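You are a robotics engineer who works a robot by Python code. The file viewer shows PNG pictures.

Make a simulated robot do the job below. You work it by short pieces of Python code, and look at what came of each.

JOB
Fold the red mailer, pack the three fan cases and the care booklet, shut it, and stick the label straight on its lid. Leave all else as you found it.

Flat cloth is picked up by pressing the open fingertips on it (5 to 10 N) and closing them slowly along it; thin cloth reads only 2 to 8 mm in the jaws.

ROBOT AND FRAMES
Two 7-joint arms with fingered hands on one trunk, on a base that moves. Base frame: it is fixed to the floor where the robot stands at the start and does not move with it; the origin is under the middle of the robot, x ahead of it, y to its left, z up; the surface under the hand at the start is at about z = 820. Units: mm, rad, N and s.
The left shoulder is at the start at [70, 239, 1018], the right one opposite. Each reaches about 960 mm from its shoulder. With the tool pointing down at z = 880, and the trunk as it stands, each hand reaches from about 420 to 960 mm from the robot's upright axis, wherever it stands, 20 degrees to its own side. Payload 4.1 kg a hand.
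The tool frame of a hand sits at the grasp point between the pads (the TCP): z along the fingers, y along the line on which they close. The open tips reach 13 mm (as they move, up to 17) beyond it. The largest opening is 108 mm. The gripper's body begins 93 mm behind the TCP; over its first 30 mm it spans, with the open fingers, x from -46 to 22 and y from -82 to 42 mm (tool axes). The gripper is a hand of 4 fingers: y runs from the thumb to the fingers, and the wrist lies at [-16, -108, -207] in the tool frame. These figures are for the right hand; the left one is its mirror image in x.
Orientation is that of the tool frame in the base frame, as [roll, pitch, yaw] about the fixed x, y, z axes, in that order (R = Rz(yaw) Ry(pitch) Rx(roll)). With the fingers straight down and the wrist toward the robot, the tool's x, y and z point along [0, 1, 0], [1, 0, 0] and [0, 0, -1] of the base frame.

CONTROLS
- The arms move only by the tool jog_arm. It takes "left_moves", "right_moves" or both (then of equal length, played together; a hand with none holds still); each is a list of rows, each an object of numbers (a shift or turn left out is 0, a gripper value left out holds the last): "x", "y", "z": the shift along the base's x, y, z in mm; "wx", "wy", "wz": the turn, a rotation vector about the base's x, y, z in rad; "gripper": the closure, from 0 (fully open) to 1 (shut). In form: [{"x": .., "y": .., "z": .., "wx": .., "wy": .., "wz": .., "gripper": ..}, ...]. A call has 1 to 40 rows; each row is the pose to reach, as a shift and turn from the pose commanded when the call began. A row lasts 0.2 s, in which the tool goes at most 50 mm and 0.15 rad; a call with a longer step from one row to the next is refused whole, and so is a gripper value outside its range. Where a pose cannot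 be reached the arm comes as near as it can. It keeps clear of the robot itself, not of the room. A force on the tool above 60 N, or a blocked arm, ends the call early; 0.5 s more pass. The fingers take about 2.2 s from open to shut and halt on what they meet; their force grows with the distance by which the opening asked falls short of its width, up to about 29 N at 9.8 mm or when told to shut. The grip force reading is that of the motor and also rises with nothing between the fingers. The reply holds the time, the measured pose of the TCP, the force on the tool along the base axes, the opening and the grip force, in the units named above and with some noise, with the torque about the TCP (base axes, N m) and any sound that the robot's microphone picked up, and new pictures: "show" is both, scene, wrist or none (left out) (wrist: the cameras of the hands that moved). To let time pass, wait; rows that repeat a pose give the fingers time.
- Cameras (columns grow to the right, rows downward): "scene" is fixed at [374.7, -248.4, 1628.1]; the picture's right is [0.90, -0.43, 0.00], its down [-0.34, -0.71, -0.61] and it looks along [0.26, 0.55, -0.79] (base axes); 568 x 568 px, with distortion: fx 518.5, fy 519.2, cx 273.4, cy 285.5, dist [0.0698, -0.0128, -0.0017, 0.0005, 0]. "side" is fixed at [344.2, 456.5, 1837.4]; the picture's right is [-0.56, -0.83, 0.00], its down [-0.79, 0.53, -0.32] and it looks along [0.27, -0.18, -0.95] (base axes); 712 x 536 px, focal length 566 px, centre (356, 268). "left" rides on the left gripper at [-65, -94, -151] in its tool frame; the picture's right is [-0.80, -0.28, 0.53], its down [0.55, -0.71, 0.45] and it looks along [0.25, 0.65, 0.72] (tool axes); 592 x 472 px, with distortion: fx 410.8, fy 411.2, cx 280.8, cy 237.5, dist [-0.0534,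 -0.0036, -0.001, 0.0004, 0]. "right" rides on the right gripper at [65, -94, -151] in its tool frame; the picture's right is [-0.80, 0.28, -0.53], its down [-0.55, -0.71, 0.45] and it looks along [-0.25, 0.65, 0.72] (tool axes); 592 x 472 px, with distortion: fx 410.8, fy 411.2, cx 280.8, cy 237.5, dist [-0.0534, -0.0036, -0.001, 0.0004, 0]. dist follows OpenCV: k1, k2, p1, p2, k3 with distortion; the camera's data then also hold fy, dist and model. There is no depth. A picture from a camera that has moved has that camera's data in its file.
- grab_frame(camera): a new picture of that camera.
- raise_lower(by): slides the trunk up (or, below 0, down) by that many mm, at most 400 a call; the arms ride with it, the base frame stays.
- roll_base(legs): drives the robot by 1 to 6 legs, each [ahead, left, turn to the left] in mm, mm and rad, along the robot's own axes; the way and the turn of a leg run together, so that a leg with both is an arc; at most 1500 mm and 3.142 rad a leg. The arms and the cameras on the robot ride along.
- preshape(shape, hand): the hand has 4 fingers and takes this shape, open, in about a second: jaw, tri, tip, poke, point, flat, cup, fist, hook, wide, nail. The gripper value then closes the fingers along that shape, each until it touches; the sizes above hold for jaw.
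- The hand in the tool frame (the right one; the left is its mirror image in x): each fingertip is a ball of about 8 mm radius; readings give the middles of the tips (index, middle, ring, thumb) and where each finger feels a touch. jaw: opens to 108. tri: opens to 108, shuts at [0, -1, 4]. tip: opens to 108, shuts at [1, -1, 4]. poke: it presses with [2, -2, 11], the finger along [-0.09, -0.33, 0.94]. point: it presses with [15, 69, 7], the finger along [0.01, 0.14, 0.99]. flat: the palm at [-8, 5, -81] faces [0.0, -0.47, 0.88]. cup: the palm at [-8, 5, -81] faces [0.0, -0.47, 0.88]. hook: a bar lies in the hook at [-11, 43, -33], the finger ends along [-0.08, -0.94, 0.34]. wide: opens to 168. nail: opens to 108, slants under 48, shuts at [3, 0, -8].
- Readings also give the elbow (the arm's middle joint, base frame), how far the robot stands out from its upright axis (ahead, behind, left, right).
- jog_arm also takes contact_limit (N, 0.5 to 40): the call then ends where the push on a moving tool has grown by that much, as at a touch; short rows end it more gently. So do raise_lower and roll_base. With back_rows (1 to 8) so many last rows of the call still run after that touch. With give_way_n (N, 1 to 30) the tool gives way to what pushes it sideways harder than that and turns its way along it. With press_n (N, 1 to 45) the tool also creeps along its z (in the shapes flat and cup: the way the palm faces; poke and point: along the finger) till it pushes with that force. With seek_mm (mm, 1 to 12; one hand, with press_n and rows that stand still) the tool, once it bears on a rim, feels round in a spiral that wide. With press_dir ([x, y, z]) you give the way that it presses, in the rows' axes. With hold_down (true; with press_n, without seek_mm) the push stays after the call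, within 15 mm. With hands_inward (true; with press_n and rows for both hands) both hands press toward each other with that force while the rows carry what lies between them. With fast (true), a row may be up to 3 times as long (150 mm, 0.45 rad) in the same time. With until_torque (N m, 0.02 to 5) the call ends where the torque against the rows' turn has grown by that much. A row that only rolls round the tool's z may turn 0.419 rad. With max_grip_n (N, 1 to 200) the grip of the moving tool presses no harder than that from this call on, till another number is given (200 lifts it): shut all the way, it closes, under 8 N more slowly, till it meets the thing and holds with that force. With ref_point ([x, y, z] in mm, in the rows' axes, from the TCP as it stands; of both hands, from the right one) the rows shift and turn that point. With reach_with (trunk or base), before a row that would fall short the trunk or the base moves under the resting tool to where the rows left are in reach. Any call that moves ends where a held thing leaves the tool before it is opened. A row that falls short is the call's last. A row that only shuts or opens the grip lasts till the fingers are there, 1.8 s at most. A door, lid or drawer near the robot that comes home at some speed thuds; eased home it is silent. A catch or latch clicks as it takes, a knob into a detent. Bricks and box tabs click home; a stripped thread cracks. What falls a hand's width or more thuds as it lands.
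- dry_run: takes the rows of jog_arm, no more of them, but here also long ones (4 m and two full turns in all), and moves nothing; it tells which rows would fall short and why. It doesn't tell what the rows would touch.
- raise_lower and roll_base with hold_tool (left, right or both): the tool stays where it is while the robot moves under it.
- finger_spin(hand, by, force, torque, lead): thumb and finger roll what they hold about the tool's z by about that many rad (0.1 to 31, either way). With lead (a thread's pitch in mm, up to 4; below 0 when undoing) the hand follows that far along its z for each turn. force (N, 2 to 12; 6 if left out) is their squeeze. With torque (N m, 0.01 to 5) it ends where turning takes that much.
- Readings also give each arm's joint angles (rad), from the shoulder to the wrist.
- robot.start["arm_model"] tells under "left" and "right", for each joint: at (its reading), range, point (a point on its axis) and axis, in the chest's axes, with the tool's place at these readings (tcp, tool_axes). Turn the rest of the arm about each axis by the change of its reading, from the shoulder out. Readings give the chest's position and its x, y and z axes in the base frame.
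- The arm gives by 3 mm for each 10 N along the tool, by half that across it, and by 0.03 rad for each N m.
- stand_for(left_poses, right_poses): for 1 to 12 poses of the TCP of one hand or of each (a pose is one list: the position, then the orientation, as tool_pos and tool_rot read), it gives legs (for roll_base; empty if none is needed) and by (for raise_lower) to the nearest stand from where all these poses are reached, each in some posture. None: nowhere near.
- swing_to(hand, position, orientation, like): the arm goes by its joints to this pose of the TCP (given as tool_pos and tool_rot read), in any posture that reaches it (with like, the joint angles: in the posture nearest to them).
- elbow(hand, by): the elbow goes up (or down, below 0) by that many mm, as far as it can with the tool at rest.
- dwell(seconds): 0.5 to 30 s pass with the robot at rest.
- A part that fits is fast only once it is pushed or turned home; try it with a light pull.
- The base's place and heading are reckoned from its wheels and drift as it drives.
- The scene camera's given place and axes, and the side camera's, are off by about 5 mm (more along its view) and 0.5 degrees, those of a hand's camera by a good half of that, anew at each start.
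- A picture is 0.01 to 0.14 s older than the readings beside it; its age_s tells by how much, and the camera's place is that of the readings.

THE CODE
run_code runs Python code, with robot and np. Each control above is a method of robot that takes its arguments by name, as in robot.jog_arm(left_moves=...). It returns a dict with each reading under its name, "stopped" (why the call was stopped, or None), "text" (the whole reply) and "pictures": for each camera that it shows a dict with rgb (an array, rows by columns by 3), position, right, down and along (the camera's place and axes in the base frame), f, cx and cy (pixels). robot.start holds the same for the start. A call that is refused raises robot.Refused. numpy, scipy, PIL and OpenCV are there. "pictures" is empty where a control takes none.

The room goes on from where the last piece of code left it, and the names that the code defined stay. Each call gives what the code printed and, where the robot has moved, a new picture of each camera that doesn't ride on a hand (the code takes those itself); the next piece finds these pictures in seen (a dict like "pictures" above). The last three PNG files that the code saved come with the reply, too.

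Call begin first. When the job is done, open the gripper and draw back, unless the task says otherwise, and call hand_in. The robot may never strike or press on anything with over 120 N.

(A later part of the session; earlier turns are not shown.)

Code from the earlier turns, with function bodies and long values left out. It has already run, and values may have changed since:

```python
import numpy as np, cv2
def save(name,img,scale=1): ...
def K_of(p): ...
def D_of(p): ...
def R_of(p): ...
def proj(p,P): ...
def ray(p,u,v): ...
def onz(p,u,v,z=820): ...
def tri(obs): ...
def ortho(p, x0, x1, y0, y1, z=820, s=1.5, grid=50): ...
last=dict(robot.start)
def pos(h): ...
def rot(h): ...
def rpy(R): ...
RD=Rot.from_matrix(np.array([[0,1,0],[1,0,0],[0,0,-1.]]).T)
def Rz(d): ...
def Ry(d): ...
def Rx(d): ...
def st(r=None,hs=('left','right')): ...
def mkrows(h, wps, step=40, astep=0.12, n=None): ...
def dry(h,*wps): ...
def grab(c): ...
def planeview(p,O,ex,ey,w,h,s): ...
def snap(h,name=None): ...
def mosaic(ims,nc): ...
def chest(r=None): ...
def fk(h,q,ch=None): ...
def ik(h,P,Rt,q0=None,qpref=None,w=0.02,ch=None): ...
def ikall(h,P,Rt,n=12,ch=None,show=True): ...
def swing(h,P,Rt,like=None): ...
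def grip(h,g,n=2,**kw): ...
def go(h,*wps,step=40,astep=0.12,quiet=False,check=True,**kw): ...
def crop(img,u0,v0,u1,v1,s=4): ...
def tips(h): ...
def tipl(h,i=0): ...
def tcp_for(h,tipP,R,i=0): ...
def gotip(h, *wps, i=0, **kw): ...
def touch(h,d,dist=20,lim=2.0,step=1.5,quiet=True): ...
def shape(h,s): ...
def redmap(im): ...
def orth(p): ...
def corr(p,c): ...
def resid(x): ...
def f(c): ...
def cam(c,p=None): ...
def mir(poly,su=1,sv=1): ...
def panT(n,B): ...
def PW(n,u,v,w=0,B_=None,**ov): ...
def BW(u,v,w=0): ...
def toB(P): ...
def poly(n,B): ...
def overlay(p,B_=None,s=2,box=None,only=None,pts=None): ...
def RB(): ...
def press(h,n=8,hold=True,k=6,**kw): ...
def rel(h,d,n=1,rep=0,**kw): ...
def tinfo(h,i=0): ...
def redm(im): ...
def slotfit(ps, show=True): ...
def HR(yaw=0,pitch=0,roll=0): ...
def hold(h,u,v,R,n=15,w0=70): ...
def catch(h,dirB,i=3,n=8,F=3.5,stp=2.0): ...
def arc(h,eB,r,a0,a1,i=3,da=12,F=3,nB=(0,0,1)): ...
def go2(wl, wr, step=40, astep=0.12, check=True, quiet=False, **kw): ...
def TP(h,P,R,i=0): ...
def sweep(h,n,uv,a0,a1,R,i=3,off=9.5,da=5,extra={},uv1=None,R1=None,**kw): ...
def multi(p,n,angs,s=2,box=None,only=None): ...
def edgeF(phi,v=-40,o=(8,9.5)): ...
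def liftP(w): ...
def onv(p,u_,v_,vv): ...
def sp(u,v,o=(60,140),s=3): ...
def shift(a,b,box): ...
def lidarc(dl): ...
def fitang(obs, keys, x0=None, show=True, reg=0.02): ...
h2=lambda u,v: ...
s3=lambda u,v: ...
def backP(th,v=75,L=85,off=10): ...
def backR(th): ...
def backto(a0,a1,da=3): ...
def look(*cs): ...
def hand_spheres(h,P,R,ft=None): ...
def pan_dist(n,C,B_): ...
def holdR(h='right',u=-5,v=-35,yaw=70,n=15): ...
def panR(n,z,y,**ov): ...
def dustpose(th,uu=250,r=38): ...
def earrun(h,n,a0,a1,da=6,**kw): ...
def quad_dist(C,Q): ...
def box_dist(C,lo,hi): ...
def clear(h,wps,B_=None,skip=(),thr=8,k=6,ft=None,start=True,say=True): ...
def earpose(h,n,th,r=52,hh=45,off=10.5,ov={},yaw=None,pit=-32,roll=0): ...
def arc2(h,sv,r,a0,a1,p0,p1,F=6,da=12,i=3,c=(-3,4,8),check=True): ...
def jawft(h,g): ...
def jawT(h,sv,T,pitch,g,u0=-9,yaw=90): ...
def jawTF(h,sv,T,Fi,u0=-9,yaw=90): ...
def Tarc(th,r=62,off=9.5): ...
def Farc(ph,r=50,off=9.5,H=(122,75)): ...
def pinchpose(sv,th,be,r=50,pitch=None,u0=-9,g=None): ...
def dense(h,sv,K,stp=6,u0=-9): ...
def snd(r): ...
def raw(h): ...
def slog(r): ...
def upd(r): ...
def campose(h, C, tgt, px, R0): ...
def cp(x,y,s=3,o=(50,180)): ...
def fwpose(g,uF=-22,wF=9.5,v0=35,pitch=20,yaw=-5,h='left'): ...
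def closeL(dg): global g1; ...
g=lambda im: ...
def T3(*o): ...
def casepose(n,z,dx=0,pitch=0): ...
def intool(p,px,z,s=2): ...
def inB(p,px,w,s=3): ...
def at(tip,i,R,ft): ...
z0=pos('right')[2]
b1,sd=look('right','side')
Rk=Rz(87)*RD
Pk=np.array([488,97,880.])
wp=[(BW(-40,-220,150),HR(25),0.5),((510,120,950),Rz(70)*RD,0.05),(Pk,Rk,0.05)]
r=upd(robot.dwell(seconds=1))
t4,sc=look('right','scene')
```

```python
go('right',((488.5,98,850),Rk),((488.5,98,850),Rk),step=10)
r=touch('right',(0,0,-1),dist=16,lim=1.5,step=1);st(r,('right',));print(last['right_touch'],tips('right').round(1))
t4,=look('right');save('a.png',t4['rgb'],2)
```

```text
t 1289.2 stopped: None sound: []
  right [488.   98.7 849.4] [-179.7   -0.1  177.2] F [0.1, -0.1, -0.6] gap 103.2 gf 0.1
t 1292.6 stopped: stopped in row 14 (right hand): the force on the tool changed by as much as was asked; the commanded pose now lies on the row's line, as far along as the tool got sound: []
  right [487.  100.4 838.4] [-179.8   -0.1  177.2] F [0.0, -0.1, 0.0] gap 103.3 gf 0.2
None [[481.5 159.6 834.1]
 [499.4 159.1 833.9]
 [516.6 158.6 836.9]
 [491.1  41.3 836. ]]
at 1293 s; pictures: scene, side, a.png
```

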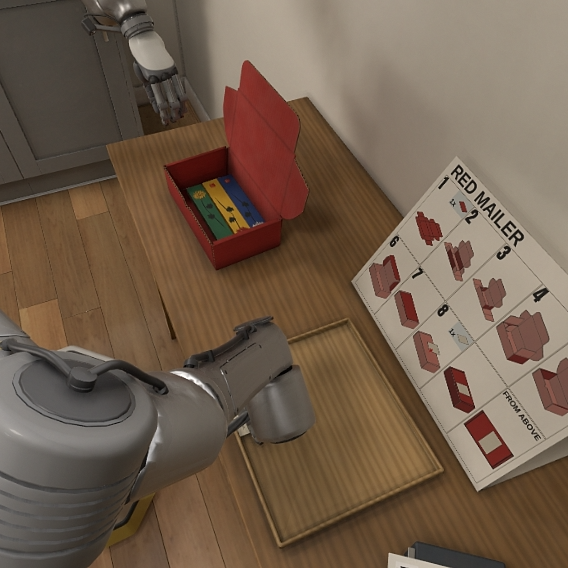

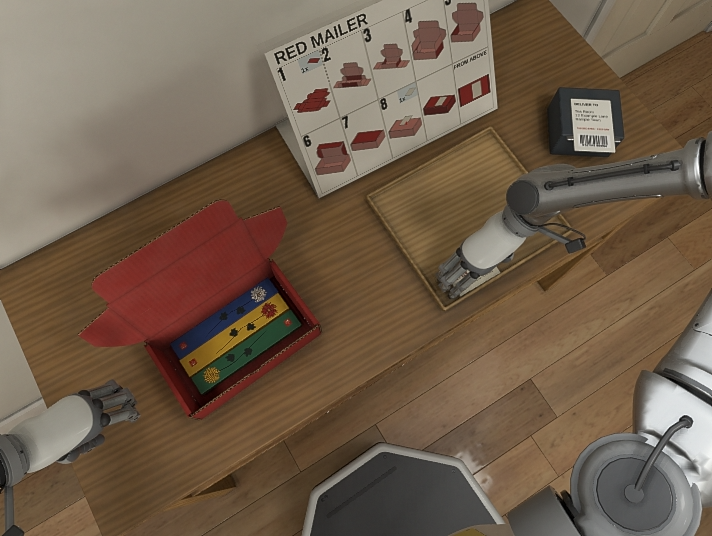

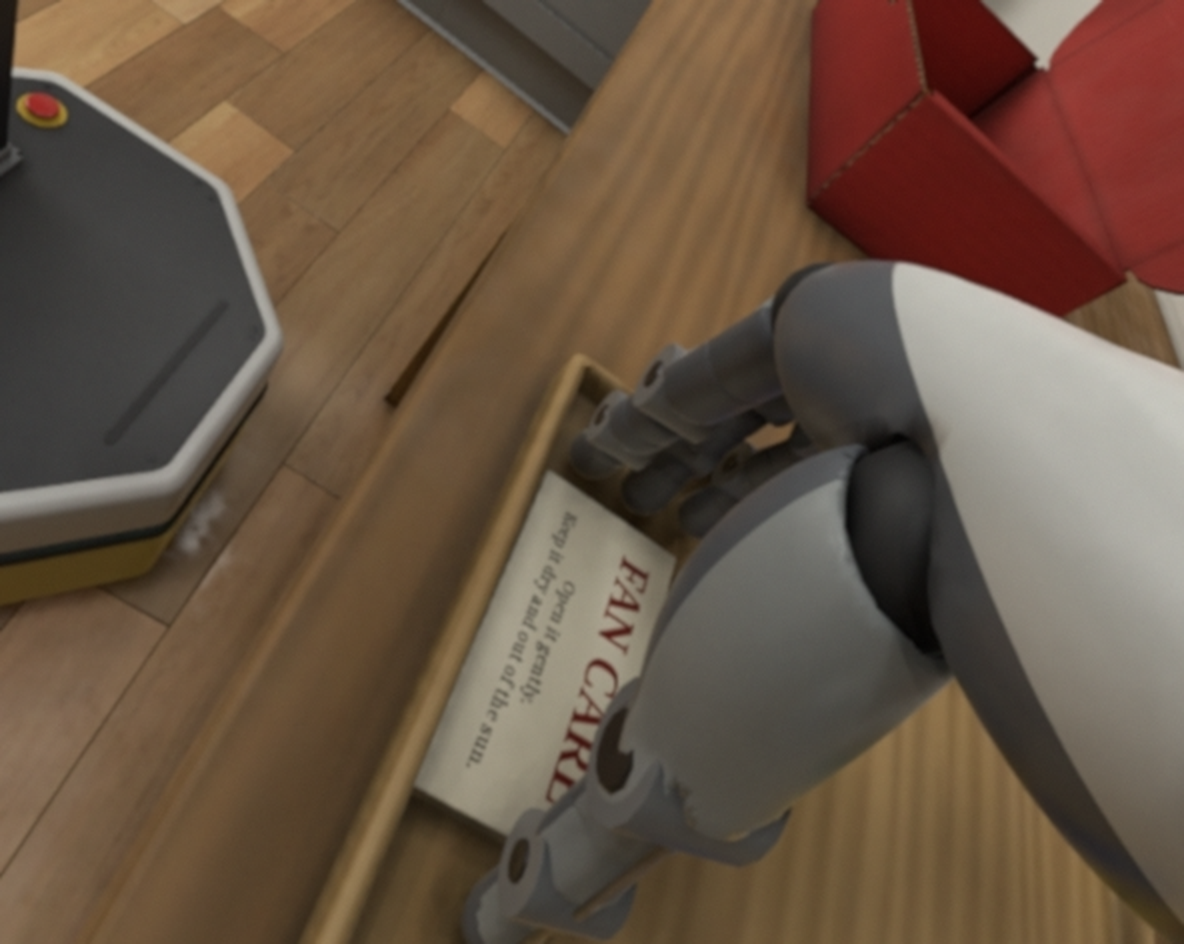

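```python
go('right',(pos('right')+[0,-1,-0.5],Rz(87)*Ry(-0.9)*RD))
r=upd(robot.jog_arm(right_moves=[dict(z=0.)]*4,press_n=2,press_dir=[0,0,-1]));st(r,('right',));print(last['right_touch'],tips('right').round(1))
r=upd(robot.jog_arm(right_moves=[dict(gripper=1.0)]*3,max_grip_n=7));st(r,('right',));print(last['right_touch'],tips('right').round(1))
r=rel('right',(1,0,12),4,2);st(r,('right',));print(last['right_touch'])
t4,=look('right');st(None,('right',));save('a.png',t4['rgb'],2)
```

```text
t 1293.7 stopped: None sound: []
  right [487.6  98.6 837.3] [178.5   0.1 177.3] F [0.0, 0.6, 0.8] gap 103.3 gf 0.2
t 1294.6 stopped: None sound: []
  right [488.2  99.1 836.2] [178.6   0.1 177.2] F [0.3, -0.8, 0.9] gap 103.2 gf 0.0
[None, [-13.7, 61.2, 12.6], None, [-7.0, -59.3, 9.1]] [[482.7 158.4 833.5]
 [500.6 157.9 833.3]
 [517.8 157.3 836.5]
 [492.3  40.1 832.2]]
t 1295.7 stopped: None sound: []
  right [488.2  99.1 836.7] [178.9  -0.1 177.2] F [0.7, 0.3, 4.2] gap 87.7 gf 5.1
[None, [-9.5, 43.5, 6.4], None, [-4.0, -54.2, 9.6]] [[482.1 149.7 833.6]
 [500.6 149.2 833.6]
 [517.4 145.6 837.6]
 [491.5  46.1 832.4]]
t 1297.4 stopped: None sound: []
  right [489.5  98.8 848.1] [178.6   0.  177.2] F [0.7, -0.6, -0.6] gap 77.2 gf 7.1
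[None, [-6.2, 50.6, 12.8], None, [-5.1, -38.1, 7.2]]
t 1298.0 stopped: None sound: []
  right [489.5  98.8 848.2] [178.6   0.  177.2] F [0.0, -0.2, 0.2] gap 59.7 gf 0.0
at 1298 s; pictures: scene, side, a.png
```

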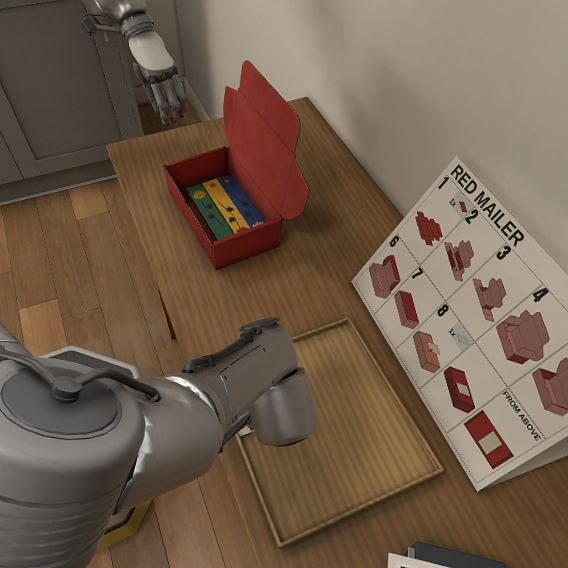

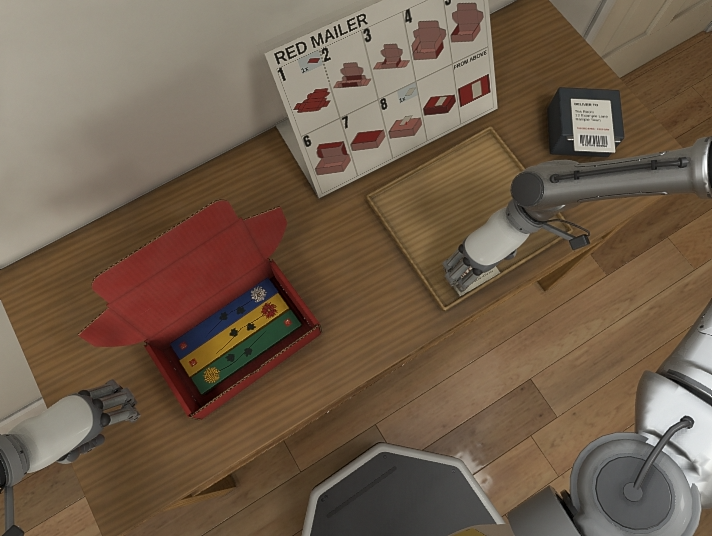

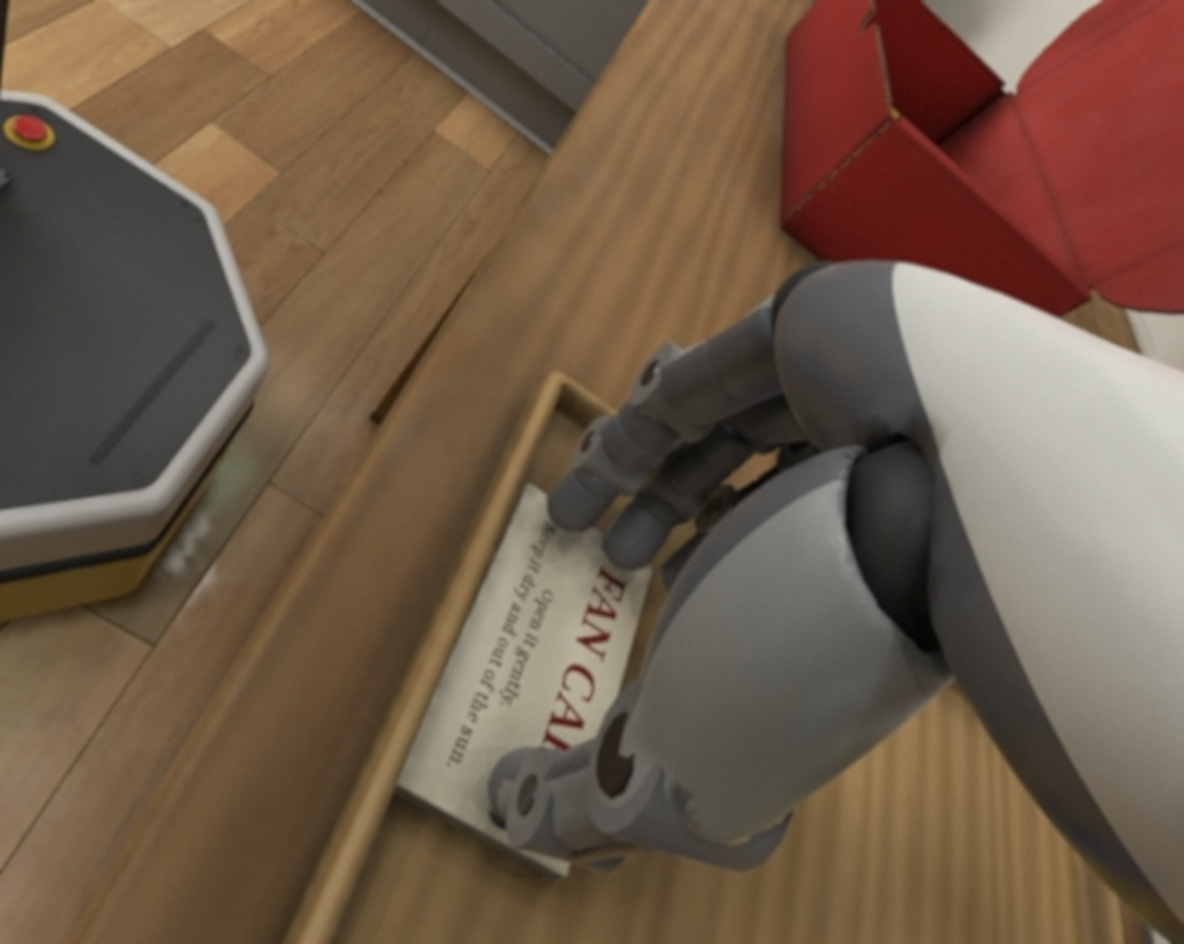

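```python
rel('right',(0,0,6),1,0)
grip('right',0.05,4);upd(robot.dwell(seconds=0.8))
Rk2=Rz(87)*Ry(-0.9)*RD
go('right',((488,98.8,846),Rk2))
r=touch('right',(0,0,-1),dist=12,lim=1.5,step=1);st(r,('right',))
r=upd(robot.jog_arm(right_moves=[dict(z=0.)]*3,press_n=1.5,press_dir=[0,0,-1]))
r=upd(robot.jog_arm(right_moves=[dict(gripper=1.0)]*6,max_grip_n=5));st(r,('right',));print(last['right_touch'],tips('right').round(1))
r=rel('right',(0,0,0.8),1,0)
r=rel('right',(55,-10,0),14,1,contact_limit=4);st(r,('right',));print(last['right_touch'])
t4,=look('right');st(None,('right',));save('a.png',t4['rgb'],2)
```

```text
t 1303.5 stopped: None sound: []
  right [487.2  99.5 844.8] [179.1  -0.3 177.2] F [-1.1, 0.4, -0.2] gap 102.4 gf 0.0
t 1306.0 stopped: stopped in row 10 (right hand): the force on the tool changed by as much as was asked; the commanded pose now lies on the row's line, as far along as the tool got sound: []
  right [486.5  99.4 836.9] [179.1  -0.2 177.2] F [-0.2, -0.4, 0.0] gap 101.5 gf 0.1
t 1308.8 stopped: None sound: []
  right [487.6  98.6 837.7] [179.1  -0.2 177.2] F [-0.2, -0.9, 4.0] gap 84.9 gf 4.8
[[7.6, 46.8, 7.5], [-10.0, 45.6, 7.8], [-27.9, 45.8, 7.0], [-5.1, -45.7, 7.0]] [[482.6 150.8 833.8]
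 [500.1 149.8 834.5]
 [517.7 144.4 837.8]
 [491.4  48.5 834.9]]
t 1313.0 stopped: None sound: []
  right [541.2  88.7 837.6] [179.1  -0.2 177.2] F [-0.1, -0.4, 2.3] gap 88.0 gf 5.0
[[7.7, 45.9, 8.7], [-10.6, 47.0, 7.7], None, [-6.0, -43.7, 6.2]]
t 1313.6 stopped: None sound: []
  right [541.7  88.8 837.5] [179.1  -0.2 177.2] F [0.0, 0.2, 2.9] gap 85.2 gf 5.1
at 1314 s; pictures: scene, side, a.png
```

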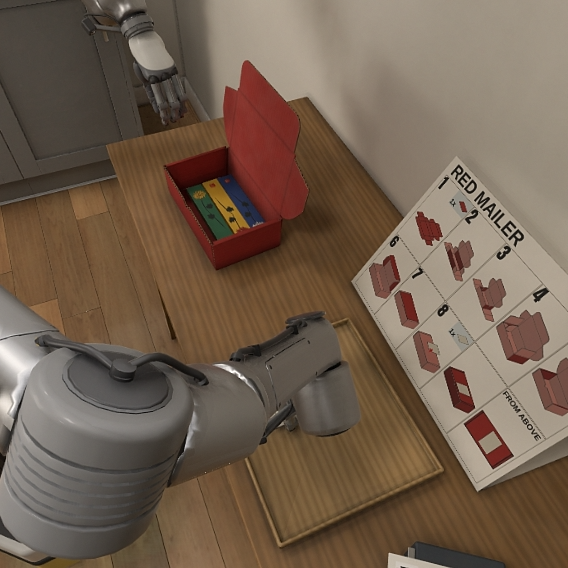

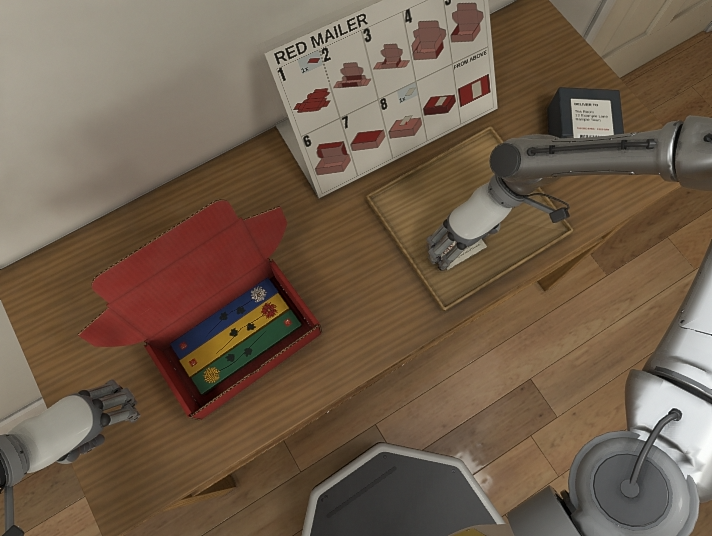

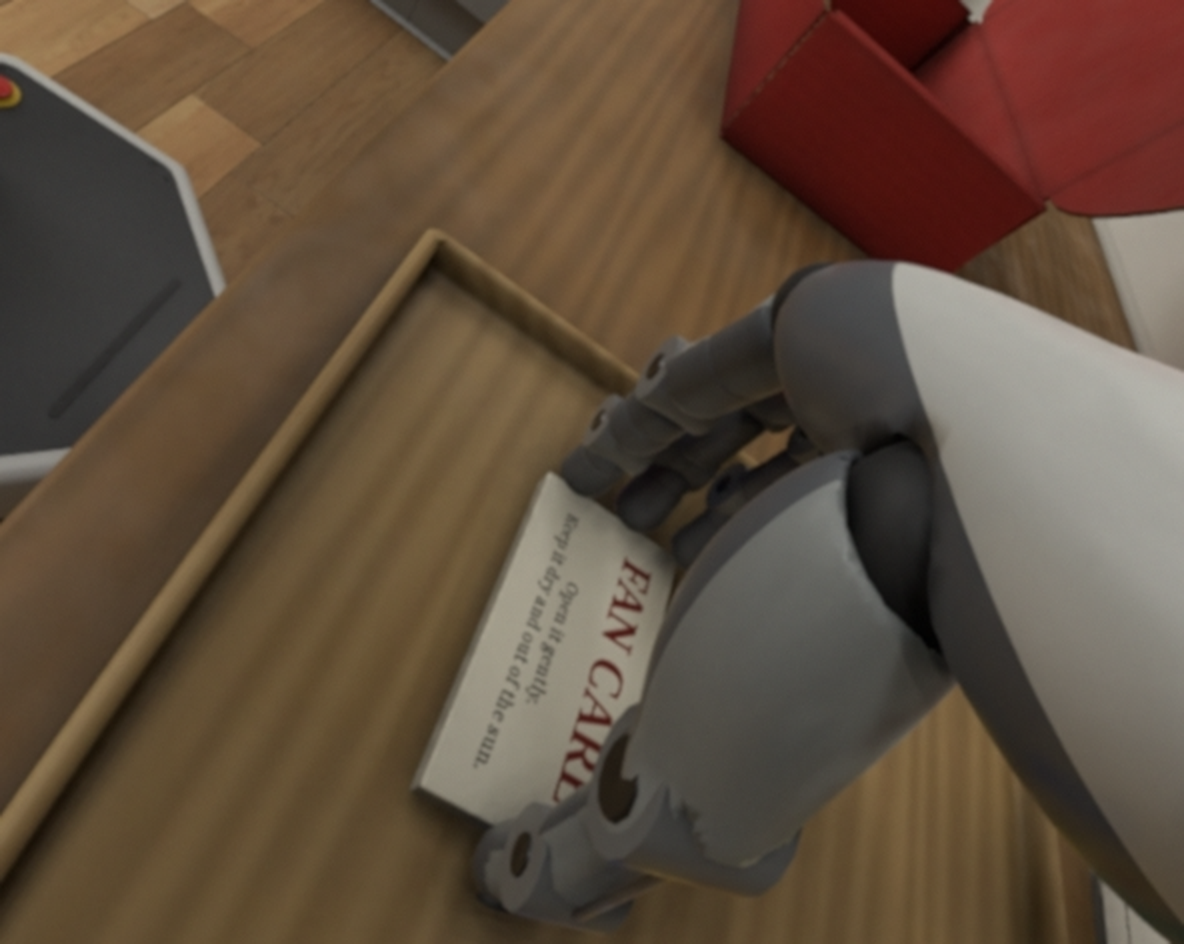

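```python
grip('right',0.05,3);rel('right',(0,0,60),4,0)
go('right',((545,89,900),Rz(-3)*RD))
shape('right','nail');print(last['right_fingertips'],last['right_finger_gap'])
for gg in (0.4,0.5,0.56,0.62,0.8):
    grip('right',gg,3,max_grip_n=200);print(gg,last['right_finger_gap'],last['right_fingertips'])
grip('right',0.5,3)
t4,sc=look('right','scene');st(None,('right',));print(last['right_joint angles'])
save('a.png',t4['rgb'],2);save('b.png',np.hstack([ortho(p,480,610,0,200,z=831,s=4.5,grid=10) for p in (t4,sc)]))
```

```text
t 1319.7 stopped: None sound: []
  right [545.5  89.5 900.8] [-179.8    0.1   87.1] F [1.4, 0.2, -0.3] gap 100.1 gf 0.1
[[-0.1, 56.3, 4.3], [-9.0, -4.1, -51.2], [-28.0, -7.0, -59.6], [-7.0, -60.2, 1.9]] 103.9
0.4 65.4 [[0.5, 34.3, 0.4], [-10.1, -4.5, -53.2], [-26.9, -7.7, -62.6], [-3.3, -34.6, -0.7]]
0.5 53.5 [[-0.4, 34.3, -4.2], [-10.1, -3.5, -50.7], [-27.1, -6.2, -59.3], [-3.5, -34.6, -6.6]]
0.56 48.2 [[-0.4, 31.0, -8.0], [-10.1, -3.5, -50.7], [-26.9, -7.0, -60.1], [-2.1, -32.1, -9.2]]
0.62 41.4 [[1.3, 27.4, -7.5], [-10.1, -3.5, -50.7], [-26.8, -9.1, -60.2], [-1.6, -29.0, -9.3]]
0.8 20.0 [[2.0, 18.1, -6.8], [-10.1, -3.5, -50.7], [-26.8, -9.1, -60.2], [1.0, -18.3, -8.6]]
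t 1330.6 stopped: None sound: []
  right [545.2  88.6 900.5] [-179.7    0.3   86.7] F [0.5, -0.2, 0.2] gap 53.7 gf 0.0
[0.702, 1.707, -1.478, 2.347, 0.195, -0.745, 1.662]
at 1331 s; pictures: scene, side, a.png, b.png
```

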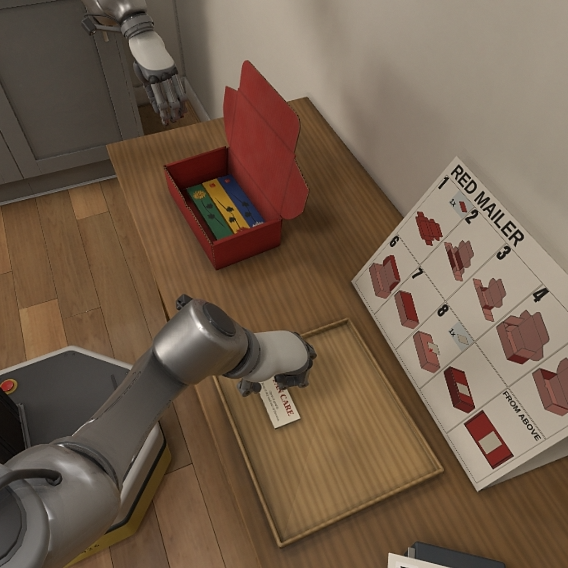

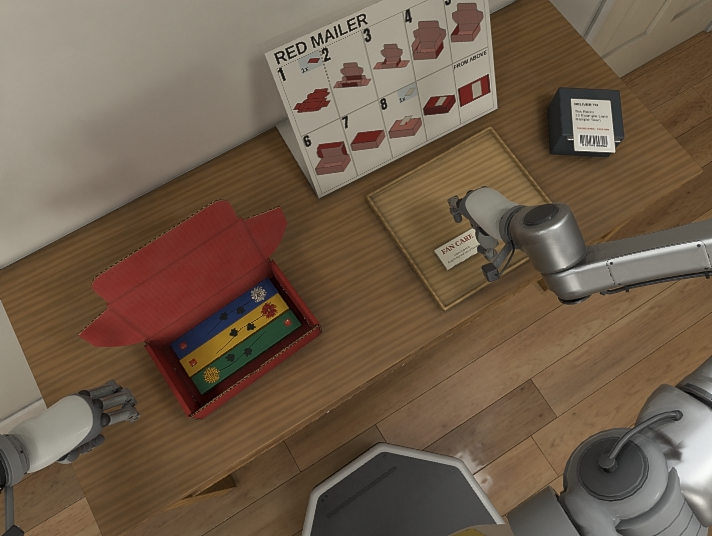

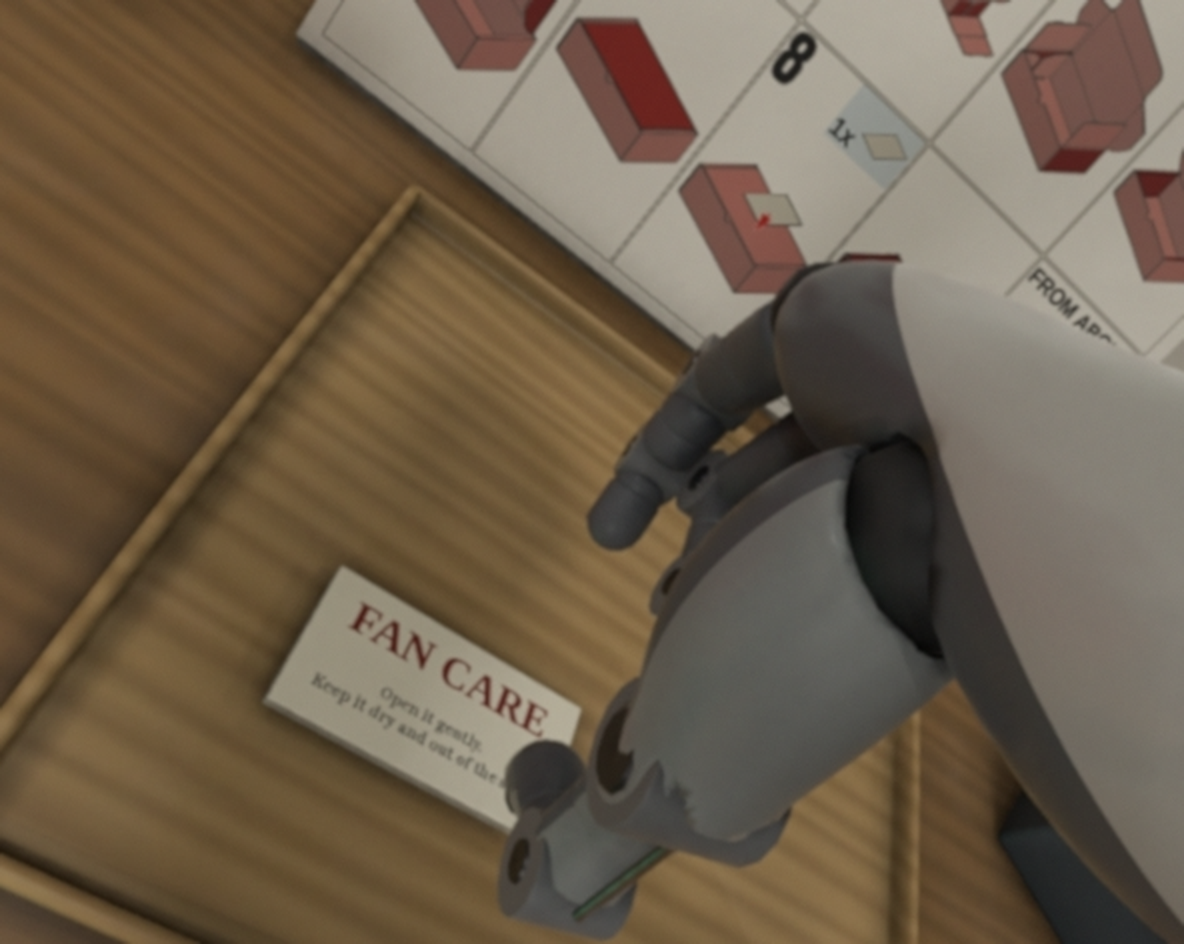

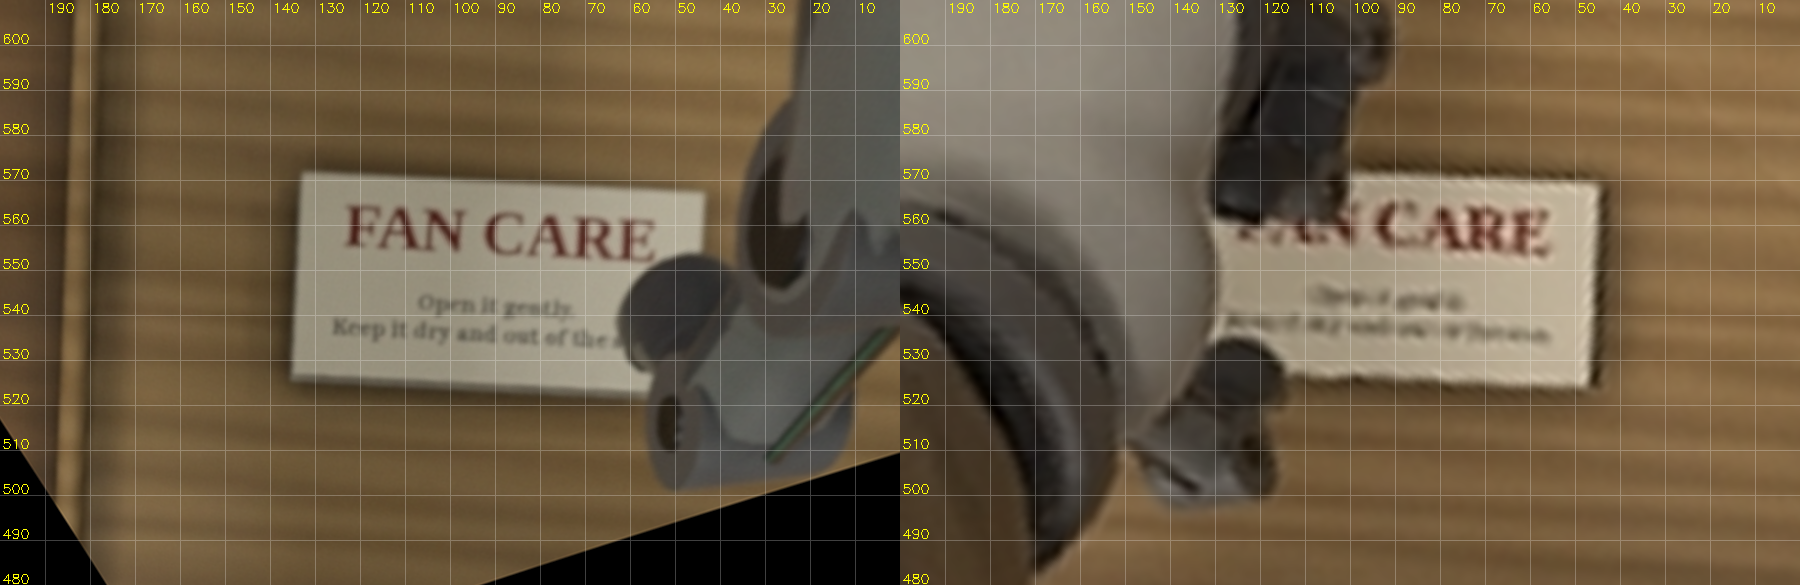

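```python
Rn=Rz(-2.9)*Ry(-1)*RD
go('right',((547.5,90.8,860),Rn),((547.5,90.8,838),Rn),((547.5,90.8,838),Rn),step=12)
r=touch('right',(0,0,-1),dist=14,lim=1.5,step=1);st(r,('right',));print(last['right_touch'],tips('right').round(1))
r=upd(robot.jog_arm(right_moves=[dict(z=0.)]*4,press_n=3));st(r,('right',));print(last['right_touch'],tips('right').round(1))
t4,=look('right');save('a.png',t4['rgb'],2)
r=upd(robot.jog_arm(right_moves=[dict(gripper=1.0)]*7,max_grip_n=5,press_n=3));st(r,('right',));print(last['right_touch'],tips('right').round(1))
t5,=look('right');st(None,('right',));save('b.png',t5['rgb'],2)
```

```text
t 1332.4 stopped: None sound: []
  right [546.8  92.  837.8] [178.6  -0.3  87.3] F [-0.7, -0.3, -0.2] gap 53.7 gf 0.0
t 1334.9 stopped: stopped in row 10 (right hand): the force on the tool changed by as much as was asked; the commanded pose now lies on the row's line, as far along as the tool got sound: []
  right [547.8  92.5 830.3] [178.6  -0.2  87.3] F [0.2, 0.2, 0.7] gap 53.7 gf 0.0
None [[581.5  90.8 836.6]
 [542.6  82.5 880.9]
 [536.   66.  890.2]
 [512.4  92.3 834.9]]
t 1336.0 stopped: None sound: []
  right [546.7  92.9 829. ] [178.8  -0.1  87.2] F [0.2, -0.7, 3.6] gap 53.8 gf 0.0
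[None, None, None, [2.1, -33.6, 3.6]] [[580.4  91.1 835.2]
 [541.6  83.  879.6]
 [535.   66.6 889. ]
 [511.3  92.8 833.7]]
t 1339.4 stopped: None sound: []
  right [546.4  92.8 828.5] [178.6  -0.1  87.2] F [0.6, 1.3, 2.0] gap 37.4 gf 4.9
[[-1.4, 20.6, -0.4], None, None, [-3.9, -23.6, -1.4]] [[569.8  92.9 836.3]
 [541.   82.5 888.6]
 [538.8  66.  897.2]
 [517.4  93.1 837.1]]
t 1340.0 stopped: None sound: []
  right [546.4  92.8 828.5] [178.6  -0.1  87.2] F [0.1, 1.3, 2.8] gap 37.4 gf 5.1
at 1340 s; pictures: scene, side, a.png, b.png
```

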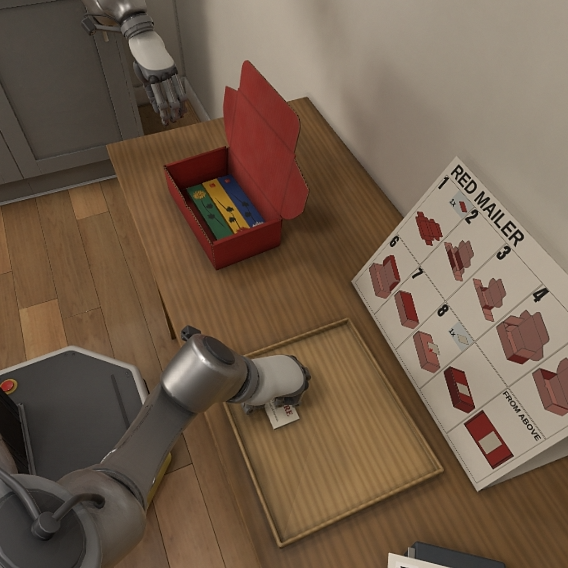

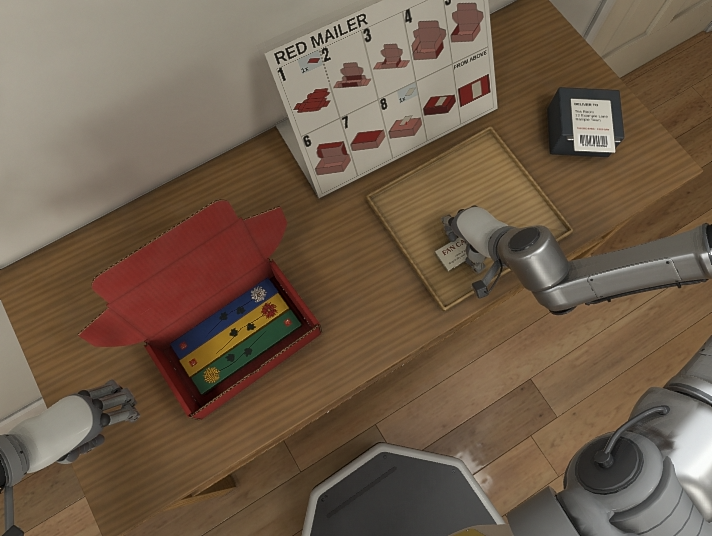

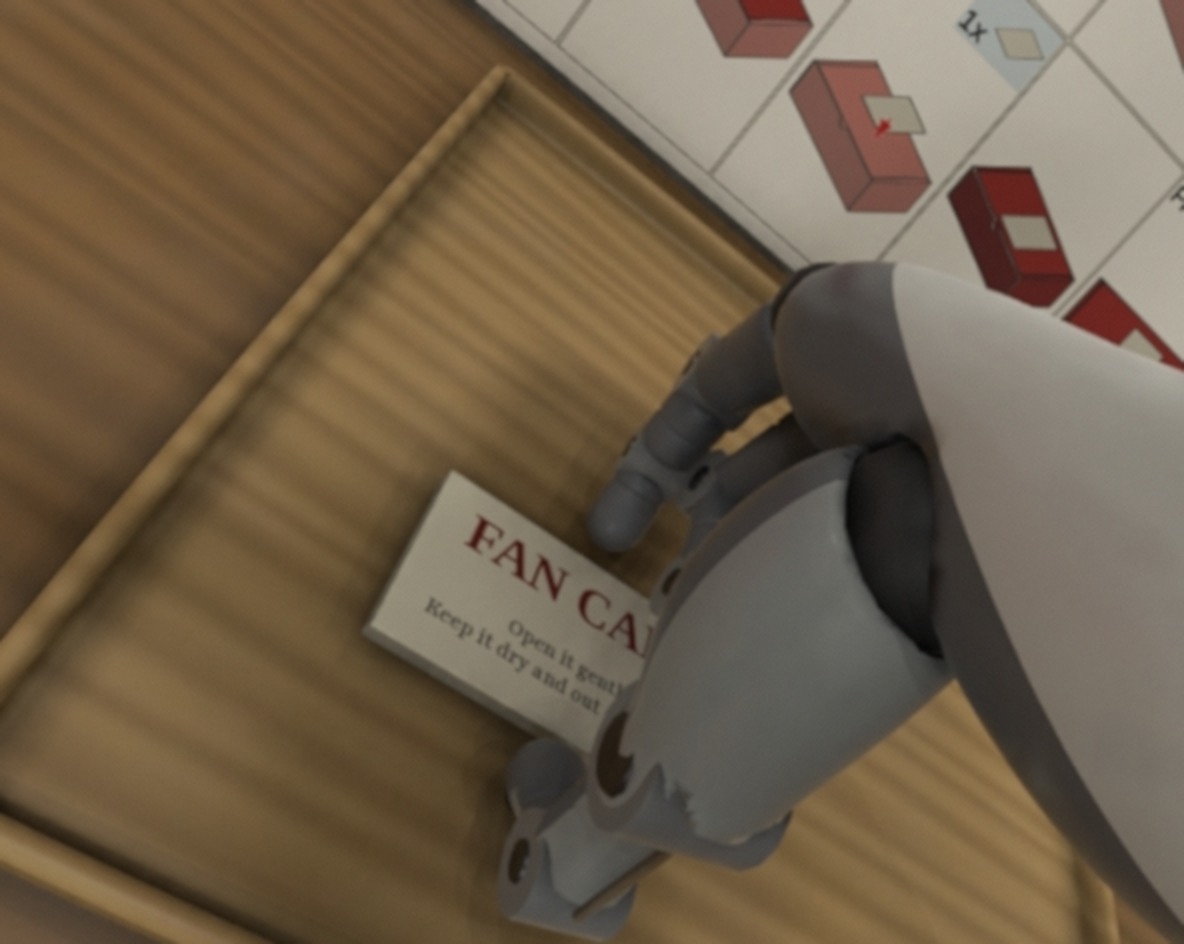

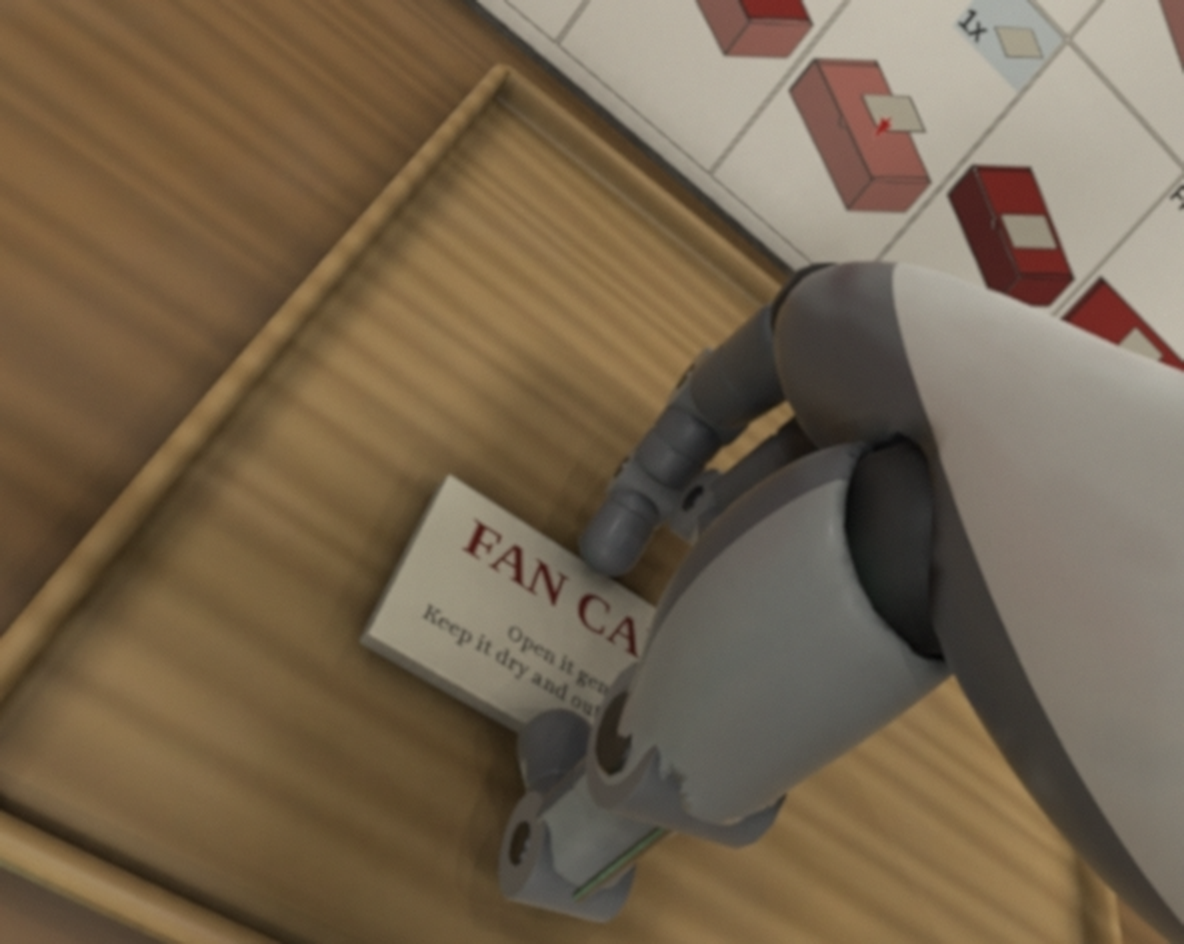

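```python
r=grip('right',0.55,4);print(last['right_finger_gap'],last['right_fingertips'])
r=rel('right',(-2,0,0),1,1)
r=upd(robot.jog_arm(right_moves=[dict(z=0.)]*10,press_n=3));st(r,('right',));print(last['right_touch'],tips('right').round(1))
t4,=look('right');save('a.png',t4['rgb'],2)
```

```text
48.4 [[0.0, 32.6, -8.2], [-10.5, -3.5, -51.0], [-26.4, -7.1, -60.0], [-2.0, -32.8, -9.1]]
t 1344.7 stopped: None sound: []
  right [545.5  92.8 826.9] [178.9  -0.1  87.3] F [-0.7, -0.5, 3.1] gap 48.6 gf 0.0
[None, None, None, [2.5, -30.1, 1.3]] [[577.9  91.2 835.7]
 [540.5  82.4 877.8]
 [536.   66.7 886.7]
 [512.5  92.4 835.4]]
at 1345 s; pictures: scene, side, a.png
```

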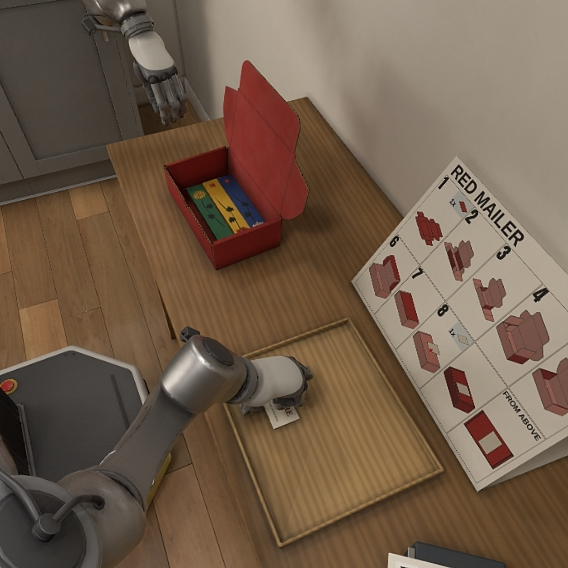

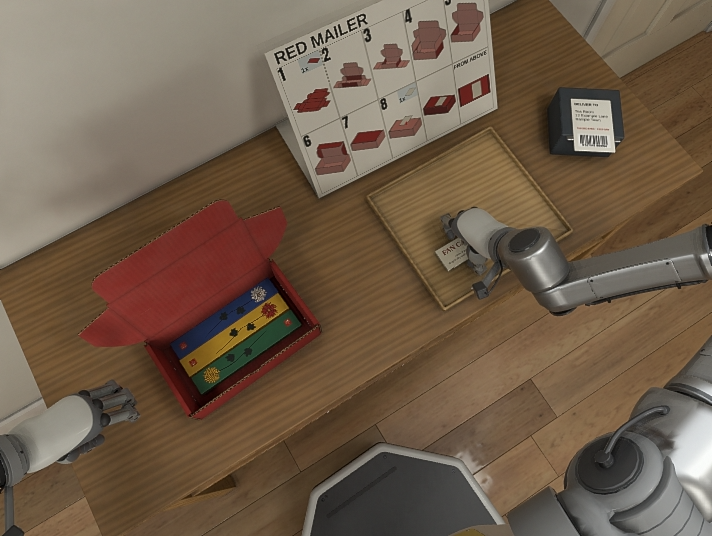

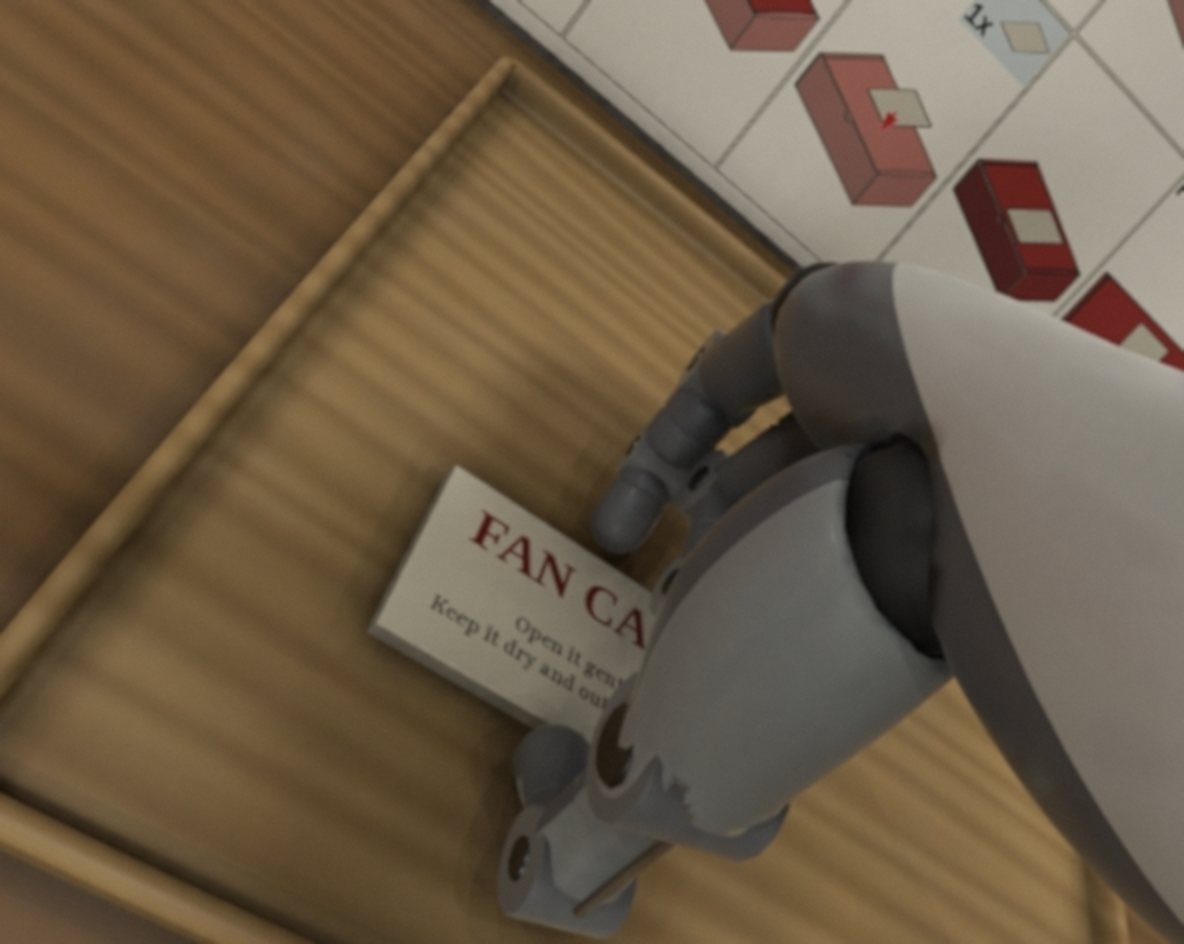

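```python
r=upd(robot.jog_arm(right_moves=[dict(wy=0.009*min(k+1,2)) for k in range(6)],press_n=3));st(r,('right',));print(last['right_touch'],tips('right').round(1))
r=upd(robot.jog_arm(right_moves=[dict(gripper=1.0)]*7,max_grip_n=5,press_n=3));st(r,('right',));print(last['right_touch'],tips('right').round(1))
r=rel('right',(0,0,24),3,2);st(r,('right',));print(last['right_touch'])
t5,=look('right');st(None,('right',));save('b.png',t5['rgb'],2)
```

```text
t 1346.7 stopped: None sound: []
  right [544.9  92.1 825.9] [179.9   0.1  87.3] F [0.7, -0.8, 1.9] gap 48.6 gf 0.1
[None, None, None, [2.8, -29.1, 0.9]] [[577.5  90.6 834.2]
 [540.8  81.8 876.9]
 [536.5  66.1 885.9]
 [513.5  92.1 834.6]]
t 1348.9 stopped: None sound: []
  right [544.3  92.  825.2] [179.7   0.1  87.3] F [0.8, -0.6, 2.5] gap 39.8 gf 4.6
[[0.6, 21.2, -4.9], None, None, [-1.3, -24.1, -4.7]] [[570.6  91.9 833.6]
 [540.2  81.9 886.1]
 [537.   65.4 894.6]
 [515.3  92.9 833.6]]
t 1349.9 stopped: None sound: []
  right [545.1  93.  847.9] [179.7   0.1  87.3] F [0.3, 0.3, 0.5] gap 38.0 gf 5.1
[[-3.7, 21.7, -0.9], None, None, [-6.1, -23.0, -1.3]]
t 1350.5 stopped: None sound: []
  right [545.2  93.1 847.8] [179.7   0.1  87.3] F [0.3, 0.3, -0.4] gap 38.0 gf 5.1
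at 1351 s; pictures: scene, side, b.png
```

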